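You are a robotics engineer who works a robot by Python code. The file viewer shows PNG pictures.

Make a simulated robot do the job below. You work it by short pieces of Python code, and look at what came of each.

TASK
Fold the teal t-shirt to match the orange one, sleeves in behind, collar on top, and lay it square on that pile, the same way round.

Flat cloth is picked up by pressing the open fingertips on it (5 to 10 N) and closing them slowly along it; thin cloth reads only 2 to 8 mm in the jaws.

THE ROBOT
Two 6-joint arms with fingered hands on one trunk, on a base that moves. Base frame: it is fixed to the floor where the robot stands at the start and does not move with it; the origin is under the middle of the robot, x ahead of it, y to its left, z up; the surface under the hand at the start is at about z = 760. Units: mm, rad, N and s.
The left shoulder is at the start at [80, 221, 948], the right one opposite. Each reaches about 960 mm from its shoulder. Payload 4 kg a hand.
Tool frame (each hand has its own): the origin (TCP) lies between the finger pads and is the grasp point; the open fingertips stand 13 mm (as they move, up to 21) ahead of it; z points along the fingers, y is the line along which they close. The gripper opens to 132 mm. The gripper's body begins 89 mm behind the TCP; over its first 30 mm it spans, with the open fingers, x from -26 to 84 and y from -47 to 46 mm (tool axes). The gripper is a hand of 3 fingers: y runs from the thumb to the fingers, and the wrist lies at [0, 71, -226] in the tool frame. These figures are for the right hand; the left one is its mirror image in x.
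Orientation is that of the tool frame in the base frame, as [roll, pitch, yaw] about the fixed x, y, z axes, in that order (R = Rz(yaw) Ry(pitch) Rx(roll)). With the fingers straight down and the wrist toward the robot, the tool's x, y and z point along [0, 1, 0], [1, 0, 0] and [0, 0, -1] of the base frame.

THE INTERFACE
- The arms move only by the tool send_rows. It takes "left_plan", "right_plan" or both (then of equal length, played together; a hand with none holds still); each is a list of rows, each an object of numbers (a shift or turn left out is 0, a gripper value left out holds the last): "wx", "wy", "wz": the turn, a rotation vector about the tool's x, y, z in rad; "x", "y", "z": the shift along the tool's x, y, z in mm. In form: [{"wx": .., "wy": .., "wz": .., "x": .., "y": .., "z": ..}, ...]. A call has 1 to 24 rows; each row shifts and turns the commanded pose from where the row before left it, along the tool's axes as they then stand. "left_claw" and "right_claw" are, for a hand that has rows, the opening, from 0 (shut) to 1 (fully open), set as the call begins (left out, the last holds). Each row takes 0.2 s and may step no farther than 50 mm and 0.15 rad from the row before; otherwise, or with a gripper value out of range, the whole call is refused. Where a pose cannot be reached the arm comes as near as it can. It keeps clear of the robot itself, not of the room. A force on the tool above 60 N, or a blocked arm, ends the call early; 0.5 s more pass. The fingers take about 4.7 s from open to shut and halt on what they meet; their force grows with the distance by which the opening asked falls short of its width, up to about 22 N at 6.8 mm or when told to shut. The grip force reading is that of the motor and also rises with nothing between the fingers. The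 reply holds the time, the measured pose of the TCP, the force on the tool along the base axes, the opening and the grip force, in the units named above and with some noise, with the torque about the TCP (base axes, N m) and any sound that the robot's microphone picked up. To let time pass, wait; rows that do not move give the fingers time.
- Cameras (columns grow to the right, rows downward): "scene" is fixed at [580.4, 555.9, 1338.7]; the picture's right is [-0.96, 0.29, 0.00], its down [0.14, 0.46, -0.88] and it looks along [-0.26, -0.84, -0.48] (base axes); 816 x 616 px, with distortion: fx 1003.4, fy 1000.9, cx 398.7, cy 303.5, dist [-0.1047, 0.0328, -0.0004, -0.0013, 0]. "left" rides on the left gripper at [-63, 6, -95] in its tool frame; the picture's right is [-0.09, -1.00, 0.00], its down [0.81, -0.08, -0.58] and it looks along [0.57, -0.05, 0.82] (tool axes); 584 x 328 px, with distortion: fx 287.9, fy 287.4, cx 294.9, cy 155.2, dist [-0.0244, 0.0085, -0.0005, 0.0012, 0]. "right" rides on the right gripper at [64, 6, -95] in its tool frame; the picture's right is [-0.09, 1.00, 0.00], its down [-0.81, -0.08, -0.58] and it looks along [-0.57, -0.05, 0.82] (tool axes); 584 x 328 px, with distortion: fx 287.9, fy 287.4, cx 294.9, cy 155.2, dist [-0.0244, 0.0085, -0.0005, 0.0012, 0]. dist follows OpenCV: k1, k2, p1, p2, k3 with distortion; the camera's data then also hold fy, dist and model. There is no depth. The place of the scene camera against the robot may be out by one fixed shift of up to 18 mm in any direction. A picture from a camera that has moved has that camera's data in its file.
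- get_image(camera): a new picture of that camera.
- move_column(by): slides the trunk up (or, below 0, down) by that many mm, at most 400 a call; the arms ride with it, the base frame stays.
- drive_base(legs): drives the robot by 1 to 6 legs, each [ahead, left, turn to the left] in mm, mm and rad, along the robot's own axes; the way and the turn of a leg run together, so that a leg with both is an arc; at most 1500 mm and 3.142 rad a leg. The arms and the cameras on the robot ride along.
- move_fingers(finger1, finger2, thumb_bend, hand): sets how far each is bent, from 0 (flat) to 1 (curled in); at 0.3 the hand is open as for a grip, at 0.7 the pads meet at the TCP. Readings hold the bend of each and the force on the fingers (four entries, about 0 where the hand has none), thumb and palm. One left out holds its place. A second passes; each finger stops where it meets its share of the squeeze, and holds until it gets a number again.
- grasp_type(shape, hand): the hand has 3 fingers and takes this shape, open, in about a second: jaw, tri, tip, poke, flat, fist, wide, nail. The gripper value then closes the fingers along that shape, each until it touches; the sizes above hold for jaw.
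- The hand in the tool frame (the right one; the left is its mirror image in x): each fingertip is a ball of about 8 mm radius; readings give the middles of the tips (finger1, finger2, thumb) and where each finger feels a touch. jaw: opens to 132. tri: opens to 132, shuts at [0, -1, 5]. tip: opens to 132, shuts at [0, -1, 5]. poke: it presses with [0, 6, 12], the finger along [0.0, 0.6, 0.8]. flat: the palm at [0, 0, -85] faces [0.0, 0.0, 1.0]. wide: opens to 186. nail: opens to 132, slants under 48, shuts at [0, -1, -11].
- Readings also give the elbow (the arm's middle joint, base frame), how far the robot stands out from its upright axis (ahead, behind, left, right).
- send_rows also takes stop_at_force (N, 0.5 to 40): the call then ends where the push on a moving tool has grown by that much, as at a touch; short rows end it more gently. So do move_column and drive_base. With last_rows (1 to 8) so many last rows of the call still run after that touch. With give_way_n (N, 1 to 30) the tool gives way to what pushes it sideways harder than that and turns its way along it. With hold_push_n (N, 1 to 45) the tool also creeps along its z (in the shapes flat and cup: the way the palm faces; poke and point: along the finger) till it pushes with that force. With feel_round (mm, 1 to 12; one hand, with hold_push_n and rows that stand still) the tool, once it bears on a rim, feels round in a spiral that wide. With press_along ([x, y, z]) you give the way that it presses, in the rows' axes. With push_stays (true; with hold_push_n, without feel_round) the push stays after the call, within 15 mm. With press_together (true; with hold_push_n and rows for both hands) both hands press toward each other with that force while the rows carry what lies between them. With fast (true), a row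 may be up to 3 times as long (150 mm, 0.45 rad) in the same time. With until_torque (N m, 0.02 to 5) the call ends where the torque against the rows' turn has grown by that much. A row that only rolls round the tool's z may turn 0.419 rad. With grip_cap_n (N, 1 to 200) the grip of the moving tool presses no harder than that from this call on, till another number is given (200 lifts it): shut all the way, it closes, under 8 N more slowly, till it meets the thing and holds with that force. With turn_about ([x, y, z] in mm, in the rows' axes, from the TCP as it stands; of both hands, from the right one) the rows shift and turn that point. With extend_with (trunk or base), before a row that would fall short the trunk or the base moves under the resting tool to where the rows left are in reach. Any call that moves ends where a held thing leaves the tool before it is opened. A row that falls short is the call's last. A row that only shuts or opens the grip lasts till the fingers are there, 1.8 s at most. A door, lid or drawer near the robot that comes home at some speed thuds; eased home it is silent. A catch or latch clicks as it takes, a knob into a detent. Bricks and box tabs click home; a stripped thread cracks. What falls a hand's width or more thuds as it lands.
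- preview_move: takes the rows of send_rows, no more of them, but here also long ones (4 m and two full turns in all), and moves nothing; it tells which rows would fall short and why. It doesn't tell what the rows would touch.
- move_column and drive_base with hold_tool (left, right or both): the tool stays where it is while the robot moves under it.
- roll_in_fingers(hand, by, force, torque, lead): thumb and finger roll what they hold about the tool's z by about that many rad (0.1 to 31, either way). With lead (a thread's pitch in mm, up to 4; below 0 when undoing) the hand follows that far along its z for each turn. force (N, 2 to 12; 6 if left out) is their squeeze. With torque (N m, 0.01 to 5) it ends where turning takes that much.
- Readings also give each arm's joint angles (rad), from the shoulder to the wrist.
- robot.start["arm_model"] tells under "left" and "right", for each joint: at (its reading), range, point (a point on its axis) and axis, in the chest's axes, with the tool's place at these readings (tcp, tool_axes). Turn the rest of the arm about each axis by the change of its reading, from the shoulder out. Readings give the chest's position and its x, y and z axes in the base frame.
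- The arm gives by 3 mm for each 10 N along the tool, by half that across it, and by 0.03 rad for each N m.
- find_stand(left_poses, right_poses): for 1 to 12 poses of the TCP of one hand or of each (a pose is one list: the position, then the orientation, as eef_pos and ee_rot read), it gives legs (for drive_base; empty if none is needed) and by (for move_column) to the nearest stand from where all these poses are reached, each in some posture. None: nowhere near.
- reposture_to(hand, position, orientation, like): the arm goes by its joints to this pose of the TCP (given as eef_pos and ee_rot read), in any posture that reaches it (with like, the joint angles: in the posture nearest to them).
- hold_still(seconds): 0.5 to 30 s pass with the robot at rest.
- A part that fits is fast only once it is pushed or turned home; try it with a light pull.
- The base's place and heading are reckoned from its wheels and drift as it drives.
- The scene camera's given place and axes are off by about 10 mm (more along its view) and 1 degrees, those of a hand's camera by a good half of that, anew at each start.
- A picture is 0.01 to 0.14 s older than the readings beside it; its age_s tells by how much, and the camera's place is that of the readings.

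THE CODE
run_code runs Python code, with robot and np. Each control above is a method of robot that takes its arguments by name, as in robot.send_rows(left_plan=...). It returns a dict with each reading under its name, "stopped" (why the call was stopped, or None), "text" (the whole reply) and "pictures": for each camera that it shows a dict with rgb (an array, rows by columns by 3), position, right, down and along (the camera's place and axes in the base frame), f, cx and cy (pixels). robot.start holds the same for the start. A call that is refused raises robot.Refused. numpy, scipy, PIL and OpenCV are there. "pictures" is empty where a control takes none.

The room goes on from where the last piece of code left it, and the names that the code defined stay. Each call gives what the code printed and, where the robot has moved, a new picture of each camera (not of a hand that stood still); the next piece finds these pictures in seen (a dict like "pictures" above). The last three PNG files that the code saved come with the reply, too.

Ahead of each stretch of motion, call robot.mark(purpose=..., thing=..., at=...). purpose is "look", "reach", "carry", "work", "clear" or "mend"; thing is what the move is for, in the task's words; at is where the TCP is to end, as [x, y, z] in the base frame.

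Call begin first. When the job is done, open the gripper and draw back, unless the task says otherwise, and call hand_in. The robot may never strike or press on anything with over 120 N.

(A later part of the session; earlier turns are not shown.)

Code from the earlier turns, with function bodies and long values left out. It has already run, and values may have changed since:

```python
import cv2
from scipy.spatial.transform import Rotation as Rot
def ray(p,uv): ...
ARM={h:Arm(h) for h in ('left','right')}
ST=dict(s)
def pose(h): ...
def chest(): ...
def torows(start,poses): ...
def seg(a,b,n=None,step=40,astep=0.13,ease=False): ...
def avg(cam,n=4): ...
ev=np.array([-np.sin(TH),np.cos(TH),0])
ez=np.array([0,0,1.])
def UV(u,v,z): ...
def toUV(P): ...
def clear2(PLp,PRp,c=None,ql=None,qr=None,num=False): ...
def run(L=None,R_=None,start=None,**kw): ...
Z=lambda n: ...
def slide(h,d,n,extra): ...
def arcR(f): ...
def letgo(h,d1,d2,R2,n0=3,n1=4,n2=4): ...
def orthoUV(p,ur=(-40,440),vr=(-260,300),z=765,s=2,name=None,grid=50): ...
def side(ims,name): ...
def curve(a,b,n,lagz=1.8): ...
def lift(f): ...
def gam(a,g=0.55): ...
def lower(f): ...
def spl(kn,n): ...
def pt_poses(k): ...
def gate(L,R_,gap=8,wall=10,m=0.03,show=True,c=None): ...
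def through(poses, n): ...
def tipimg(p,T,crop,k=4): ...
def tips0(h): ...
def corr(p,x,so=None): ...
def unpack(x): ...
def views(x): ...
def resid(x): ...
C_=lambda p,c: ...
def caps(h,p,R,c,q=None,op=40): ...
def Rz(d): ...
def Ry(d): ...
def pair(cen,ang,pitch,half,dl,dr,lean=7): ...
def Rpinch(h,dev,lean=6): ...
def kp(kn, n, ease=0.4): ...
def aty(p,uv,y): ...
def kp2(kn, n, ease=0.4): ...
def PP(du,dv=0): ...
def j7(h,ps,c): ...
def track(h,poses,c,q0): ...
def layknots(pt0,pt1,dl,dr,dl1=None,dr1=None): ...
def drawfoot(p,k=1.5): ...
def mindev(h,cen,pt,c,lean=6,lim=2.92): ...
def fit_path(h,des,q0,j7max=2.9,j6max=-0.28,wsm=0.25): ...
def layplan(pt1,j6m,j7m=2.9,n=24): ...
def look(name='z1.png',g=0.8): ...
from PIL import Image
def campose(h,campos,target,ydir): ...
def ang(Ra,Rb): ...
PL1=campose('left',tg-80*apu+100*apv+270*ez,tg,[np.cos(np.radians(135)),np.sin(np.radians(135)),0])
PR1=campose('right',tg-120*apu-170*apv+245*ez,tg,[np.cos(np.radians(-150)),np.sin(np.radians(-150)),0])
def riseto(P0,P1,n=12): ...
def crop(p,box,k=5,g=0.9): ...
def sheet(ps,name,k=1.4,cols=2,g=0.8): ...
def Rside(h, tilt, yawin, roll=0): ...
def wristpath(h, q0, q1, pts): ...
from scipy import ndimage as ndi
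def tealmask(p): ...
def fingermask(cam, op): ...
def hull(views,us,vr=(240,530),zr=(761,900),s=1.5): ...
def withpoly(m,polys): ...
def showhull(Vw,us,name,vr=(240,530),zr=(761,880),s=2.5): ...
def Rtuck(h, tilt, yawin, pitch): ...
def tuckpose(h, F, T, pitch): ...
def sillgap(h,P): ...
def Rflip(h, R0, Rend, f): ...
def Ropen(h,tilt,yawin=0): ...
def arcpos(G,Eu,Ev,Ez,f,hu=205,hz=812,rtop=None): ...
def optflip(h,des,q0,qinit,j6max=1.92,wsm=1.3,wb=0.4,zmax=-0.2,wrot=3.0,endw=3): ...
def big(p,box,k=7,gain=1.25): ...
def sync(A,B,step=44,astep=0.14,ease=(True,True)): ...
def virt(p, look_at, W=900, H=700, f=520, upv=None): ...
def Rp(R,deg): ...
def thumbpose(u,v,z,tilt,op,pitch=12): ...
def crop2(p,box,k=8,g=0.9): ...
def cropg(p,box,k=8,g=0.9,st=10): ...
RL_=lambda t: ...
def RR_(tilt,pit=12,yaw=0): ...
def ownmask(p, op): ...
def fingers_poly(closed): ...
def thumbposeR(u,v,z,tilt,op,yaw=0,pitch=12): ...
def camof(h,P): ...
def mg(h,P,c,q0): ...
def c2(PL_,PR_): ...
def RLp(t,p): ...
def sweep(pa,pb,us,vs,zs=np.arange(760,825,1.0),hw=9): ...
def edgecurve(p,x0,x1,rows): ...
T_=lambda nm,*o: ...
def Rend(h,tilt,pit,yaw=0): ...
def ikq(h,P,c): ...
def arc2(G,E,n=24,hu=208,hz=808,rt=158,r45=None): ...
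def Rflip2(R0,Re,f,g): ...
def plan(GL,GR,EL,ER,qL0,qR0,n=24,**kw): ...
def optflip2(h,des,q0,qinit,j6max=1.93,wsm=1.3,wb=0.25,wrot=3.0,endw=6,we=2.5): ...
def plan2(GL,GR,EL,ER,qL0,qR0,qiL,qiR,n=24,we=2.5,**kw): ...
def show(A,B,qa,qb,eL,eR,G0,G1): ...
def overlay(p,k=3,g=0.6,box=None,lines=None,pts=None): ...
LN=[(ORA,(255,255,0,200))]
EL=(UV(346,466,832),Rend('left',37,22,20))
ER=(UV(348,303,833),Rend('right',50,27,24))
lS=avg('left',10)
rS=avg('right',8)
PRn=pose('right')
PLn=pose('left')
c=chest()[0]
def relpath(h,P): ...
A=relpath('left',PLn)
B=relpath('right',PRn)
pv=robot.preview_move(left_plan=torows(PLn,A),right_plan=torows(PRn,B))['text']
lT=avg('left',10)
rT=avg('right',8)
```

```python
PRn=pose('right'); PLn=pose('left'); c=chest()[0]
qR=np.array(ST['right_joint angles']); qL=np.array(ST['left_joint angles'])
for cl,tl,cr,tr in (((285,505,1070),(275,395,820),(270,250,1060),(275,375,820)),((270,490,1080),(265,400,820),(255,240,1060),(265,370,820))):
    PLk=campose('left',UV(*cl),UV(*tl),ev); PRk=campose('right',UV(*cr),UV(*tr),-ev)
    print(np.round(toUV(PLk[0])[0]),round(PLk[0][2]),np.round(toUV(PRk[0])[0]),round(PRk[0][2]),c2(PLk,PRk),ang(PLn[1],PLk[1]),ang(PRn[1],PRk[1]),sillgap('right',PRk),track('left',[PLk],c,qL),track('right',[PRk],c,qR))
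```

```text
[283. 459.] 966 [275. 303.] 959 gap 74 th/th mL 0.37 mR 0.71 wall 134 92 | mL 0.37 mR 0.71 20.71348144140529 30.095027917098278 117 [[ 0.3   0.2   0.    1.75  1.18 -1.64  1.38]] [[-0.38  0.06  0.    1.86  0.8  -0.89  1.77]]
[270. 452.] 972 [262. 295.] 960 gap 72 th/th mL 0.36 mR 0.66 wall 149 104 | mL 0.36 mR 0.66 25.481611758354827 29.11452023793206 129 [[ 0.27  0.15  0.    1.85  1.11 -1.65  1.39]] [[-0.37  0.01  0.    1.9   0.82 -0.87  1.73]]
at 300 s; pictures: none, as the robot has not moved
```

```python
PLk=campose('left',UV(272,515,1075),UV(268,402,820),ev); PRk=campose('right',UV(258,232,1058),UV(268,368,820),-ev)
ML=(UV(302,490,915),Rot.from_matrix(np.array([PLn[1],PLk[1]])).mean().as_matrix()); MR=(UV(292,268,905),Rot.from_matrix(np.array([PRn[1],PRk[1]])).mean().as_matrix())
A=through([PLn,ML,PLk],8); B=through([PRn,MR,PRk],8)
print([sillgap('right',b) for b in B],[c2(a,b)[:14] for a,b in zip(A,B)])
pv=robot.preview_move(left_plan=torows(PLn,A),right_plan=torows(PRn,B))['text']; print(pv[:100]); assert pv.startswith('every row')
robot.mark(purpose='clear',thing='teal t-shirt: draw back from the pile',at=[float(x) for x in PRk[0]])
_=run(A+[A[-1]],B+[B[-1]],left_claw=84/132,right_claw=84/132)
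lU=avg('left',12); rU=avg('right',12)
I=Image.new('RGB',(1752,1968)); I.paste(overlay(lU,k=3,g=0.75,lines=LN),(0,0)); I.paste(overlay(rU,k=3,g=0.75,lines=LN),(0,984)); I.save('z1.png')
side([orthoUV(p,ur=(150,440),vr=(250,520),z=825,s=3.2) for p in (lU,rU)],'o1.png')
```

```text
[44, 53, 63, 72, 82, 95, 109, 125] ['gap 163 th/th ', 'gap 160 th/th ', 'gap 157 th/th ', 'gap 153 th/th ', 'gap 146 th/th ', 'gap 135 th/th ', 'gap 121 th/th ', 'gap 100 th/th ']
every row is in reach
left fingertips at the last pose, as now bent (base frame): [[629.0, 326.0, 96
t 302.3 stopped None
left pos [614.3, 304.2, 970.5] rot [-2.708, 0.542, -2.989] F [-7.8, -7.0, -0.5] open 84.2 grip 0.0 q [0.332, 0.182, 0.0, 1.785, 1.206, -1.663, 1.372]
right pos [590.1, 125.5, 959.2] rot [-2.581, -0.57, -0.403] F [0.7, 0.0, 1.2] open 83.7 grip 0.1 q [-0.349, 0.005, 0.0, 1.902, 0.862, -0.871, 1.712]
["left joints allow a turn about the tool's z of: [0.524, -1.571]", "right joints allow a turn about the tool's z of: [0.698, -5.236]", 'stops so far: 1']
at 302 s; pictures: scene, right, left, z1.png, o1.png
```

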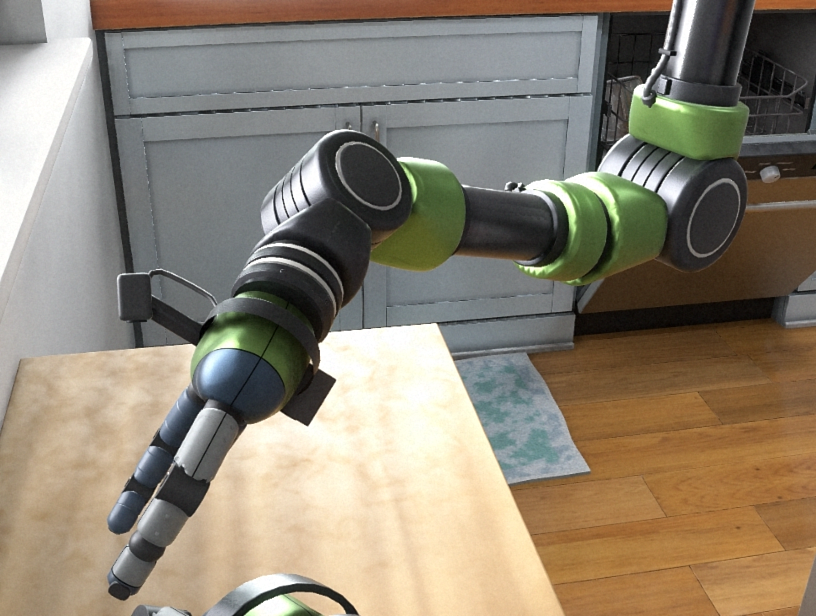

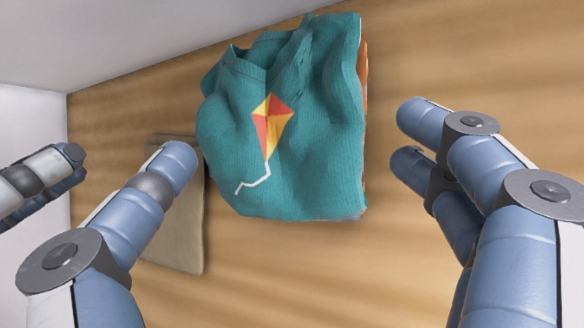

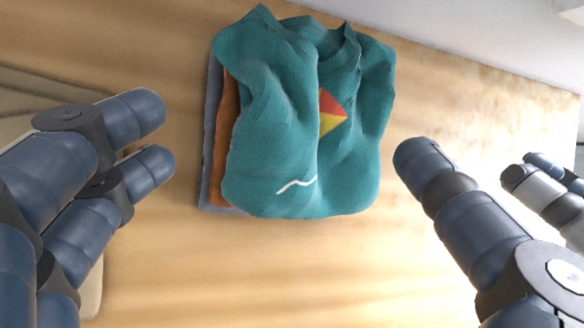

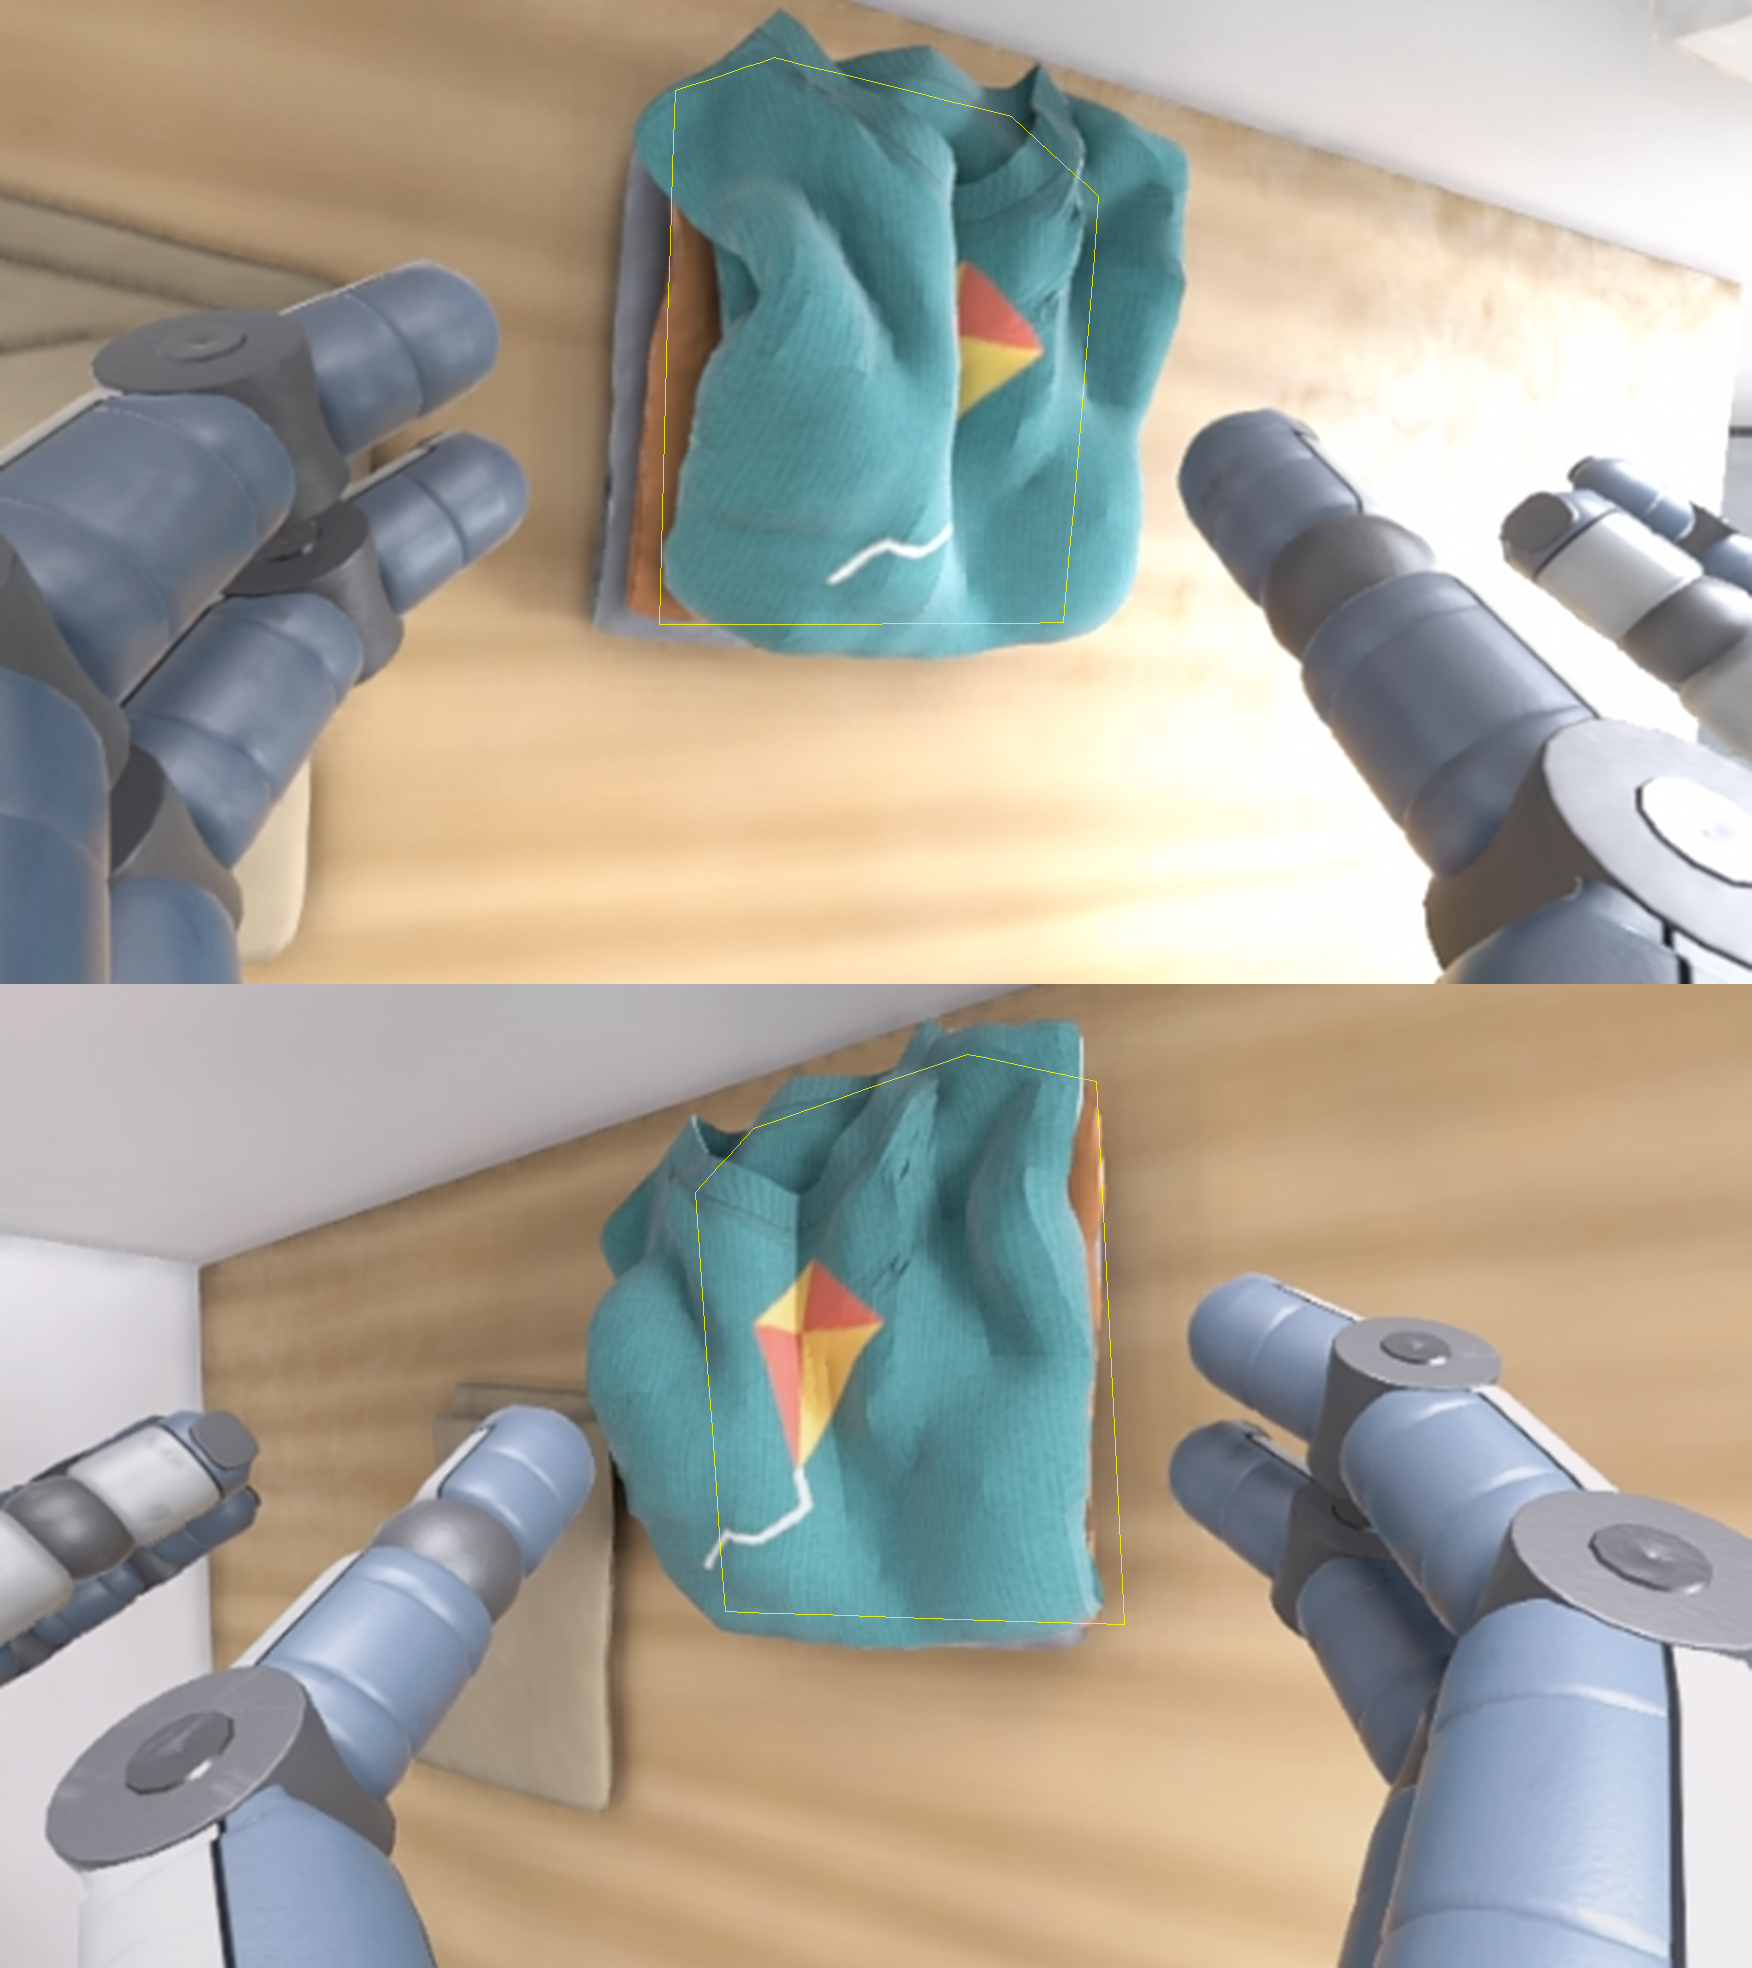

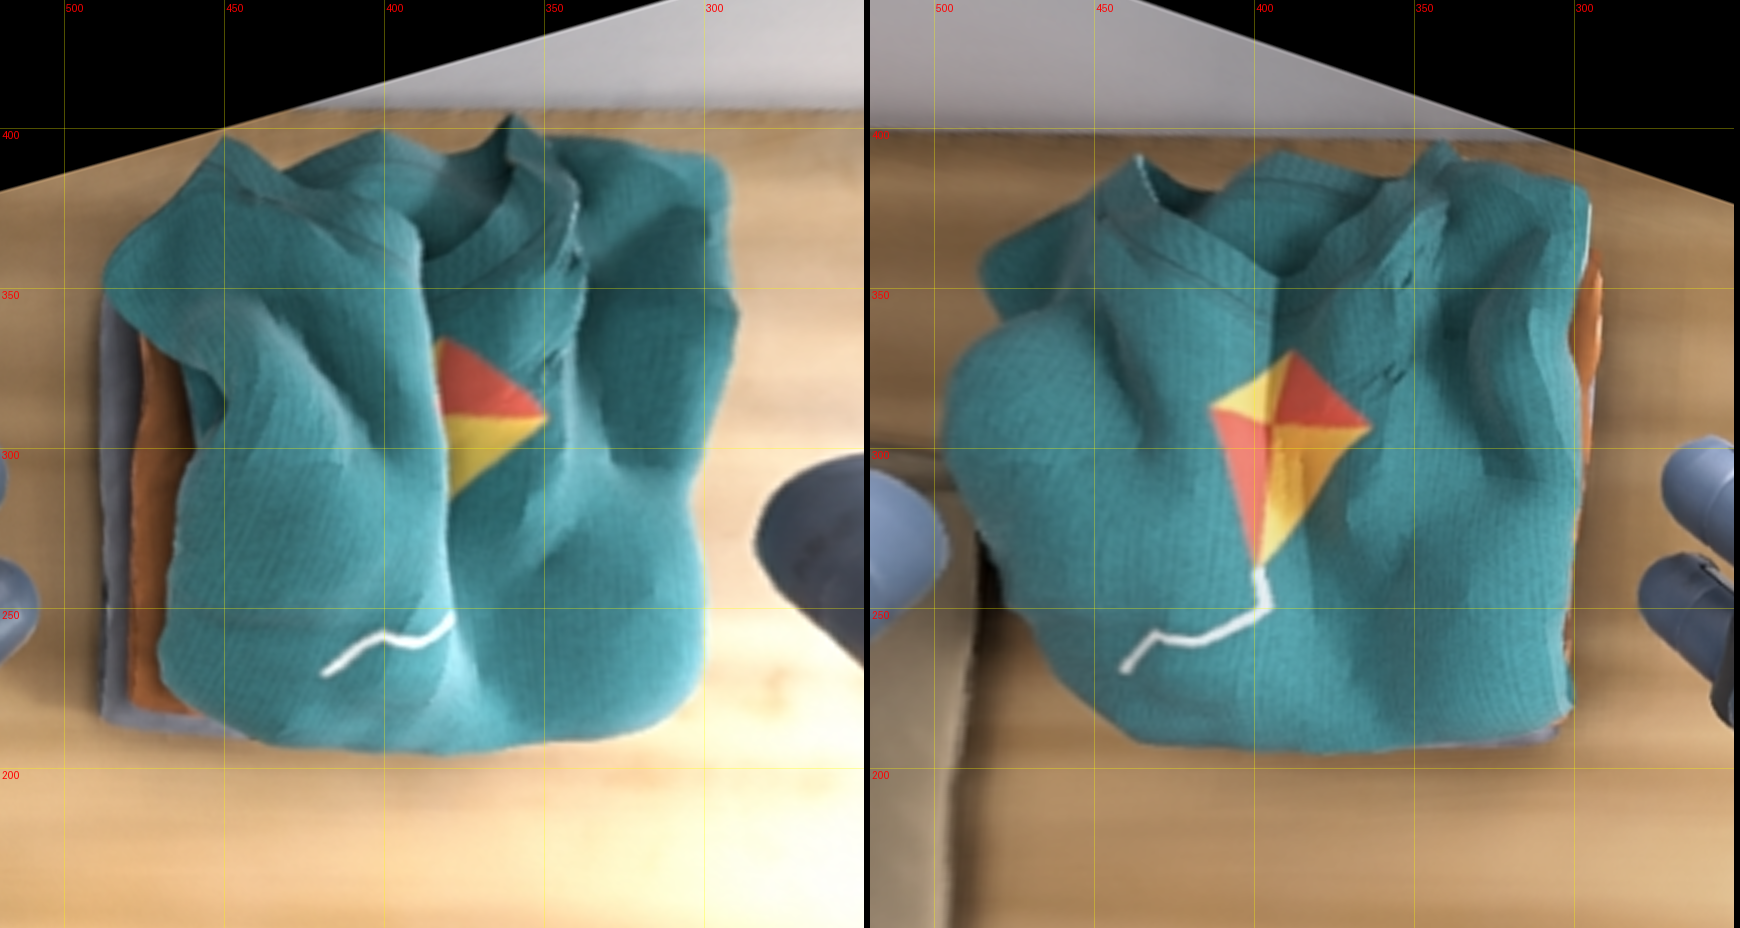

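```python
T_('kite top',(lU,(321.5,87)),(rU,(272,91.5)))
T_('kite right',(lU,(347.5,116.5)),(rU,(294,112.5)))
T_('string end',(lU,(276.5,194)),(rU,(236,194)))
T_('string kink',(lU,(295.5,181)),(rU,(242,183)))
T_('collar L',(lU,(260,3)),(rU,(231.5,43.5)))
T_('collar R',(lU,(346,21)),(rU,(310,11)))
T_('collar back',(lU,(309,15)),(rU,(265,31)))
T_('shoulder L',(lU,(211,45)),(rU,(200,83)))
T_('shoulder R',(lU,(395,49)),(rU,(359,13.5)))
```

```text
kite top (array([331.3, 384.1]), np.float64(829.0), [(np.float64(-0.5), np.float64(2.1)), (np.float64(-0.4), np.float64(-2.2))])
kite right (array([306. , 356.7]), np.float64(836.8), [(np.float64(-0.4), np.float64(2.0)), (np.float64(-0.3), np.float64(-2.2))])
string end (array([231.8, 425.2]), np.float64(841.5), [(np.float64(0.0), np.float64(-0.3)), (np.float64(-0.0), np.float64(0.3))])
string kink (array([243.8, 411.2]), np.float64(847.9), [(np.float64(-0.0), np.float64(0.6)), (np.float64(0.0), np.float64(-0.5))])
collar L (array([401.2, 446.7]), np.float64(812.3), [(np.float64(-0.6), np.float64(2.6)), (np.float64(-0.7), np.float64(-2.0))])
collar R (array([411.1, 349.5]), np.float64(805.9), [(np.float64(-1.1), np.float64(3.0)), (np.float64(-0.8), np.float64(-3.4))])
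collar back (array([401.1, 398. ]), np.float64(815.4), [(np.float64(-1.0), np.float64(3.1)), (np.float64(-0.8), np.float64(-3.0))])
shoulder L (array([355.9, 487.3]), np.float64(822.5), [(np.float64(0.8), np.float64(-3.9)), (np.float64(0.6), np.float64(2.8))])
shoulder R (array([385.7, 296.2]), np.float64(824.5), [(np.float64(-1.9), np.float64(4.5)), (np.float64(-1.0), np.float64(-6.3))])
at 302 s; pictures: none, as the robot has not moved
```

```python
def fingermask(p):
    a=cv2.GaussianBlur(p['rgb'].astype(float),(0,0),1.0); R,G,B=a[...,0],a[...,1],a[...,2]
    return None
def teal2(p):
    m=tealmask(p)
    return m
Vw=[lU,rU,lT,rT]
ims=[]
for p in Vw:
    m=tealmask(p); a=p['rgb'].copy(); a[m&~ndi.binary_erosion(m)]=(255,0,0); ims.append(Image.fromarray(a).resize((876,492)))
I=Image.new('RGB',(1752,984))
for i,a in enumerate(ims): I.paste(a,((i%2)*876,(i//2)*492))
I.save('v.png')
```

```text
at 302 s; pictures: v.png
```

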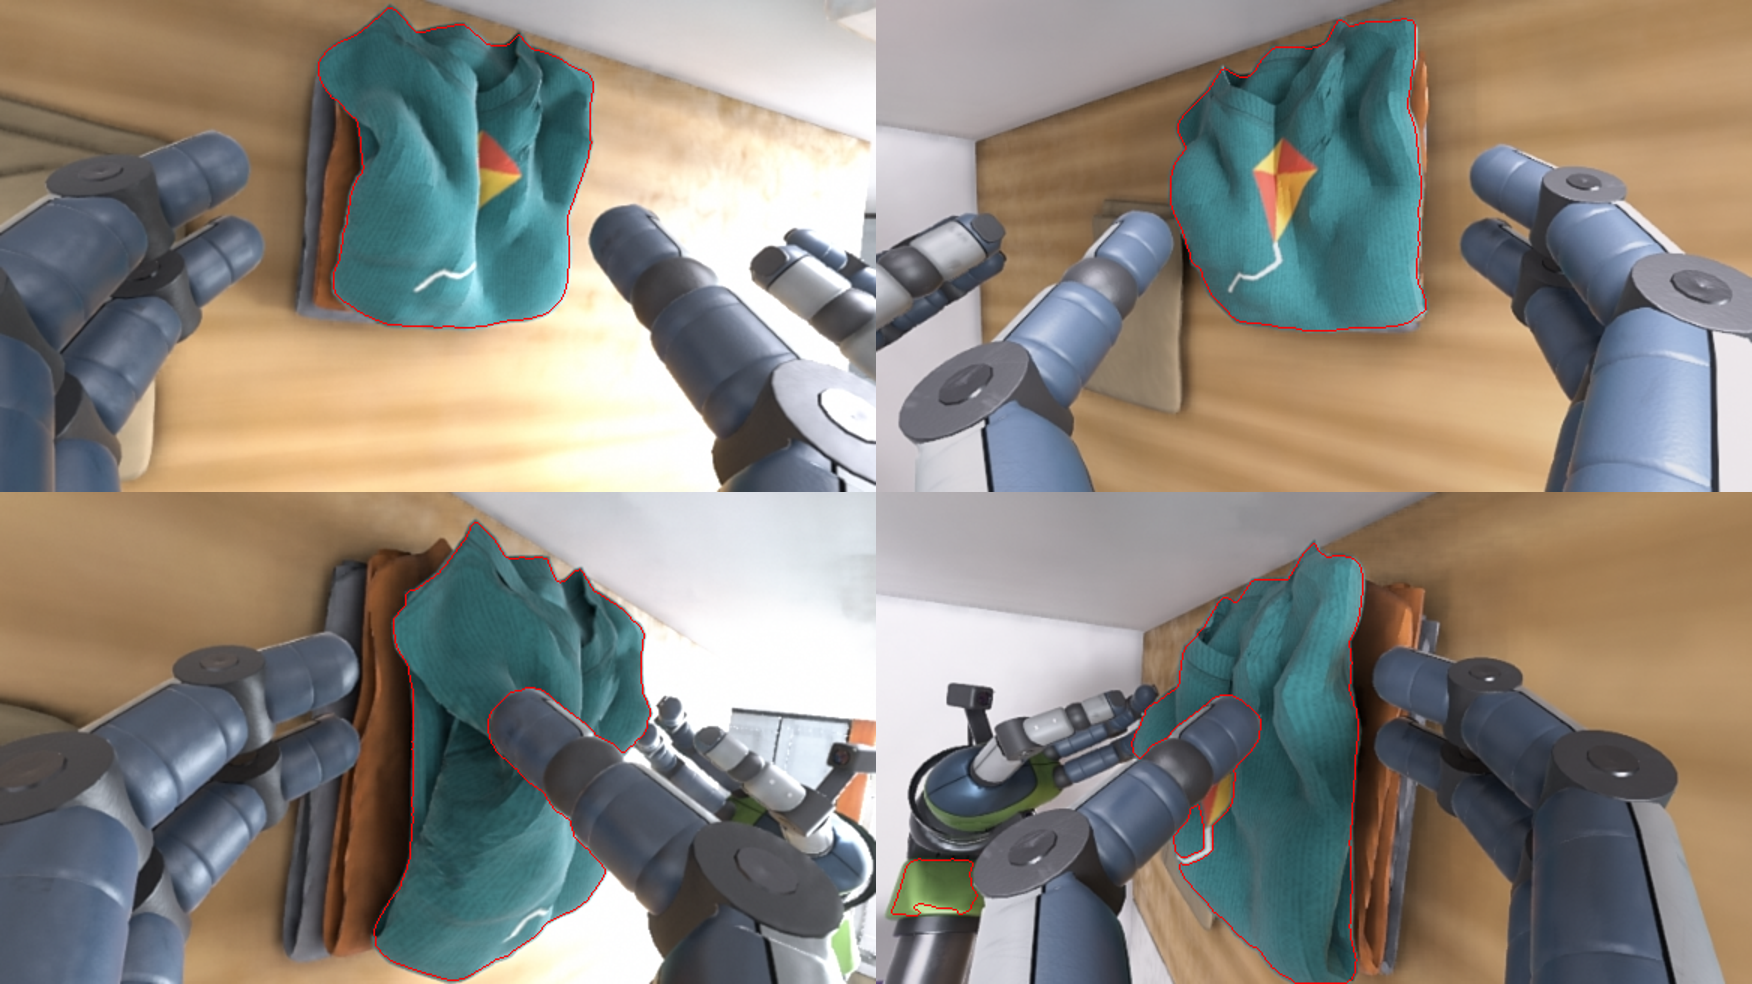

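```python
mT=tealmask(lT); mTr=tealmask(rT); mTr[230:,:80]=False
def addpoly(m,P):
    a=m.astype(np.uint8); cv2.fillPoly(a,[np.array(P,np.int32)],1); return a.astype(bool)
mT=addpoly(mT,[(320,135),(360,130),(420,172),(425,215),(403,256),(375,215)])
mTr=addpoly(mTr,[(173,178),(240,130),(260,150),(240,215),(205,250),(195,225)])
Vw=[(lU,tealmask(lU)),(rU,tealmask(rU)),(lT,mT),(rT,mTr)]
showhull(Vw,[205,225,250,275,300,325,350,375],'v.png',zr=(761,890))
Hh=hull(Vw,np.arange(185,420,5),(240,530),(795,890),1.0)
for u,hh in zip(np.arange(185,420,5),Hh):
    if hh.any() and u%15==5:
        zz=890-np.where(hh.any(1))[0]; vv=530-np.where(hh.any(0))[0]; print(u,'v',vv.min(),vv.max(),'z max',zz.max(),'at v',530-int(np.where(hh[890-zz.max()])[0].mean()))
```

```text
200 v 372 416 z max 804 at v 394
215 v 308 455 z max 835 at v 424
230 v 302 468 z max 846 at v 400
245 v 304 467 z max 856 at v 377
260 v 303 468 z max 861 at v 372
275 v 302 467 z max 867 at v 377
290 v 301 466 z max 873 at v 384
305 v 300 465 z max 877 at v 401
320 v 299 467 z max 872 at v 396
335 v 300 476 z max 865 at v 365
350 v 298 485 z max 861 at v 373
365 v 296 479 z max 854 at v 360
380 v 297 460 z max 842 at v 339
395 v 326 449 z max 820 at v 341
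at 302 s; pictures: v.png
```

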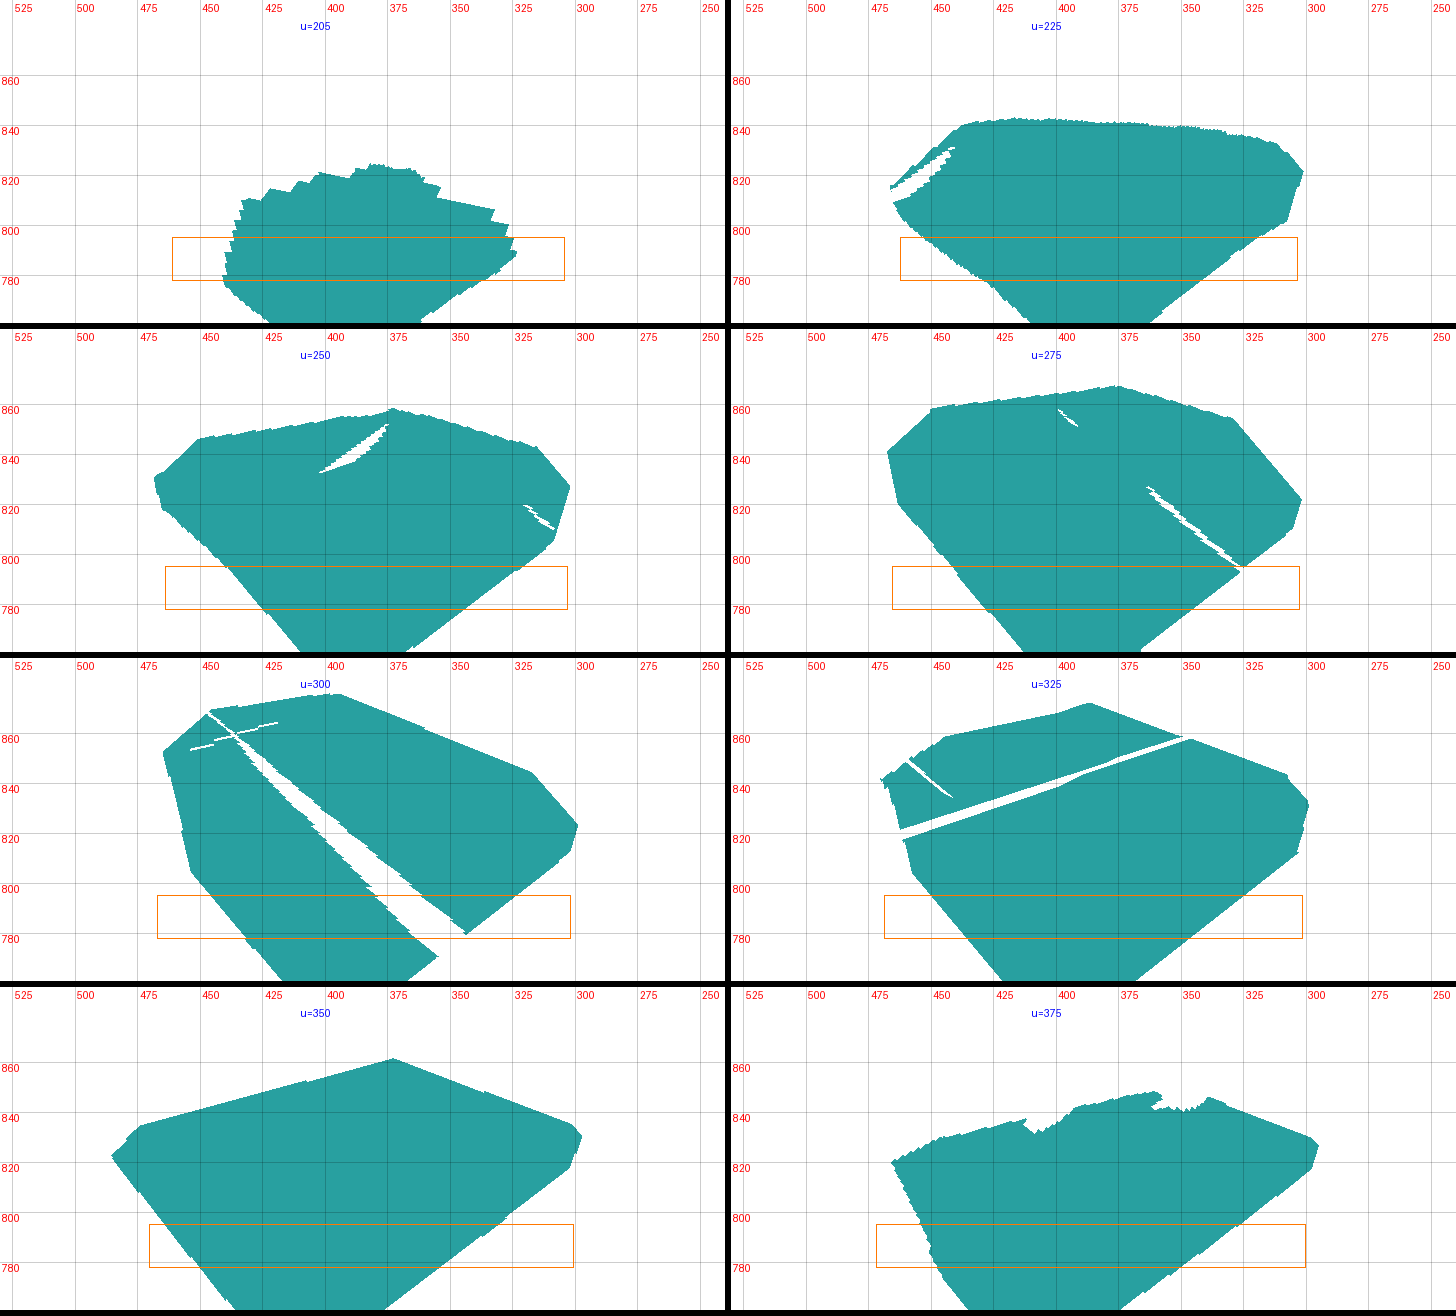

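```python
PRn=pose('right'); PLn=pose('left'); c=chest()[0]
qR=np.array(ST['right_joint angles']); qL=np.array(ST['left_joint angles'])
# finger joints in the tool frame, from a picture of the closed left hand
Rc=np.c_[lS['right'],lS['down'],lS['along']]
pS,RS=EL
for nm,uv in dict(dip=(209,116),pip=(101,181)).items():
    d=RS.T@ray(lS,[uv])[0]; o=RS.T@(np.array(lS['position'])-pS)
    print(nm,[np.round(o+d*(x-o[0])/d[0]) for x in (-20,-22)],np.round(o))
for t,p,y in ((45,0,0),(45,0,20),(45,0,40),(45,0,60),(50,0,40),(55,0,40),(55,0,60),(60,0,60),(60,0,90)):
    P=(UV(305,415,848),Rend('left',t,p,y)); q=track('left',[P],c,qL)
    print(t,p,y,None if q is None else (np.round(q[0],2),clear2(P,PRn,c,q[0],qR)),round(ang(PLn[1],P[1])))
```

```text
Traceback (most recent call last):
  File "code187", line 8, in <module>
    d=RS.T@ray(lS,[uv])[0]; o=RS.T@(np.array(lS['position'])-pS)
           ~~~^^^^^^^^^
  File "code2", line 9, in ray
    d=np.c_[n,np.ones(len(n))]@Rc(p).T
                               ~~^^^
TypeError: 'numpy.ndarray' object is not callable
at 302 s; pictures: none, as the robot has not moved
```

```python
def Rc(p): return np.c_[np.array(p['right']),np.array(p['down']),np.array(p['along'])]
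T_('check kite top',(lU,(321.5,87)),(rU,(272,91.5)))
pS,RS=EL
for nm,uv in dict(dip=(209,116),pip=(101,181)).items():
    d=RS.T@ray(lS,[uv])[0]; o=RS.T@(np.array(lS['position'])-pS)
    print(nm,[np.round(o+d*(x-o[0])/d[0]) for x in (-20,-22)],np.round(o))
for t,p,y in ((45,0,0),(45,0,20),(45,0,40),(45,0,60),(50,0,40),(55,0,40),(55,0,60),(60,0,60),(60,0,90)):
    P=(UV(305,415,848),Rend('left',t,p,y)); q=track('left',[P],c,qL)
    print(t,p,y,None if q is None else (np.round(q[0],2),clear2(P,PRn,c,q[0],qR)),round(ang(PLn[1],P[1])))
```

```text
check kite top (array([331.3, 384.1]), np.float64(829.0), [(np.float64(-0.5), np.float64(2.1)), (np.float64(-0.4), np.float64(-2.2))])
dip [array([-20.,  28., -17.]), array([-22.,  27., -21.])] [-62.   6. -94.]
pip [array([-20.,  43., -49.]), array([-22.,  41., -51.])] [-62.   6. -94.]
45 0 0 None 40
45 0 20 (array([ 0.28,  0.4 ,  0.  ,  0.99,  1.49, -1.55,  1.39]), 'gap 98 th/th mL 0.46 mR 0.66 wall 81 100') 37
45 0 40 (array([ 0.25,  0.17,  0.  ,  1.31,  1.51, -1.18,  1.52]), 'gap 98 th/th mL 0.83 mR 0.66 wall 111 100') 43
45 0 60 (array([ 0.15,  0.01,  0.  ,  1.51,  1.49, -0.73,  1.6 ]), 'gap 96 buckle/th mL 1.05 mR 0.66 wall 107 100') 55
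50 0 40 (array([ 0.27,  0.18,  0.  ,  1.25,  1.63, -1.2 ,  1.42]), 'gap 100 th/th mL 0.80 mR 0.66 wall 112 100') 44
55 0 40 (array([ 0.29,  0.19,  0.  ,  1.18,  1.74, -1.24,  1.33]), 'gap 103 th/th mL 0.76 mR 0.66 wall 113 100') 46
55 0 60 (array([ 0.18, -0.  ,  0.  ,  1.41,  1.86, -0.8 ,  1.25]), 'gap 100 th/th mL 1.01 mR 0.66 wall 110 100') 57
60 0 60 (array([ 0.19,  0.  ,  0.  ,  1.34,  2.01, -0.86,  1.11]), 'gap 102 th/th mL 0.85 mR 0.66 wall 112 100') 59
60 0 90 (array([-0.14, -0.11,  0.  ,  1.46,  0.21,  0.4 ,  2.94]), 'gap 77 buckle/th mL 0.07 mR 0.66 wall 110 100') 80
at 302 s; pictures: none, as the robot has not moved
```

```python
Rpat=Rend('left',57,0,50)
Ph=(UV(320,414,899),Rpat); Pl=(UV(320,414,846),Rpat)
print([ (np.round(toUV(Pl[0]+Rpat@np.array([0,y,z]))[0]),round((Pl[0]+Rpat@np.array([0,y,z]))[2])) for y,z in ((6,6),(28,-19),(42,-50),(71,-226))])
Pmid=(UV(305,445,935),Rot.from_matrix(np.array([PLn[1],Rpat])).mean().as_matrix())
A=through([PLn,Pmid,Ph],14)
qs=track('left',A+[Pl],c,qL)
print([round(float(ARM['left'].margin(q)),2) for q in qs],[round(clear2(a,PRn,c,q,qR,num=True)[0]) for a,q in zip(A+[Pl],qs)],[sillgap('left',a) for a in A[-3:]])
D=seg(Ph,Pl,n=6)
pv=robot.preview_move(left_plan=torows(PLn,A+D))['text']; print(pv[:100]); assert pv.startswith('every row')
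robot.mark(purpose='reach',thing='teal t-shirt: hump on its left half',at=[float(x) for x in Ph[0]])
_=run(A,None,left_claw=0.0)
robot.mark(purpose='work',thing='teal t-shirt: pat it flat',at=[float(x) for x in Pl[0]])
_=run(seg(pose('left'),Pl,n=6)+[Pl,Pl],None,stop_at_force=5)
rV=avg('right',8); lV=avg('left',6)
I=Image.new('RGB',(1752,1968)); I.paste(overlay(lV,k=3,g=0.75,lines=LN),(0,0)); I.paste(overlay(rV,k=3,g=0.75,lines=LN),(0,984)); I.save('z1.png')
```

```text
[(array([321., 413.]), 838), (array([295., 433.]), 833), (array([269., 454.]), 838), (array([140., 554.]), 910)]
[0.39, 0.44, 0.49, 0.53, 0.58, 0.63, 0.68, 0.72, 0.77, 0.82, 0.86, 0.91, 0.96, 1.0, 0.97] [100, 100, 100, 99, 98, 97, 96, 96, 95, 95, 94, 94, 93, 93, 108] [115, 117, 118]
every row is in reach
left fingertips at the last pose, as now bent (base frame): [[649.0, 269.0, 80
t 305.7 stopped None
left pos [656.0, 244.6, 899.7] rot [-2.149, 0.004, -2.333] F [-8.2, -4.3, -1.7] open 0.0 grip 20.4 q [0.234, 0.094, 0.0, 1.435, 1.742, -1.011, 1.438]
right pos [589.8, 125.4, 959.1] rot [-2.581, -0.57, -0.402] F [0.6, 0.1, 1.7] open 83.7 grip 0.0 q [-0.347, 0.005, 0.0, 1.902, 0.864, -0.871, 1.712]
["left joints allow a turn about the tool's z of: [4.887, -0.873]", 'stops so far: 1']
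t 308.5 stopped None
left pos [656.0, 245.0, 846.0] rot [-2.142, 0.0, -2.327] F [-8.1, -4.0, -1.8] open 0.0 grip 22.0 q [0.234, 0.131, 0.0, 1.225, 1.854, -1.045, 1.239]
right pos [589.9, 125.4, 959.1] rot [-2.581, -0.57, -0.402] F [0.7, -0.2, 1.6] open 83.7 grip 0.1 q [-0.347, 0.005, 0.0, 1.902, 0.864, -0.871, 1.712]
["left joints allow a turn about the tool's z of: [4.887, -0.873]", 'stops so far: 1']
at 309 s; pictures: scene, left, z1.png
```

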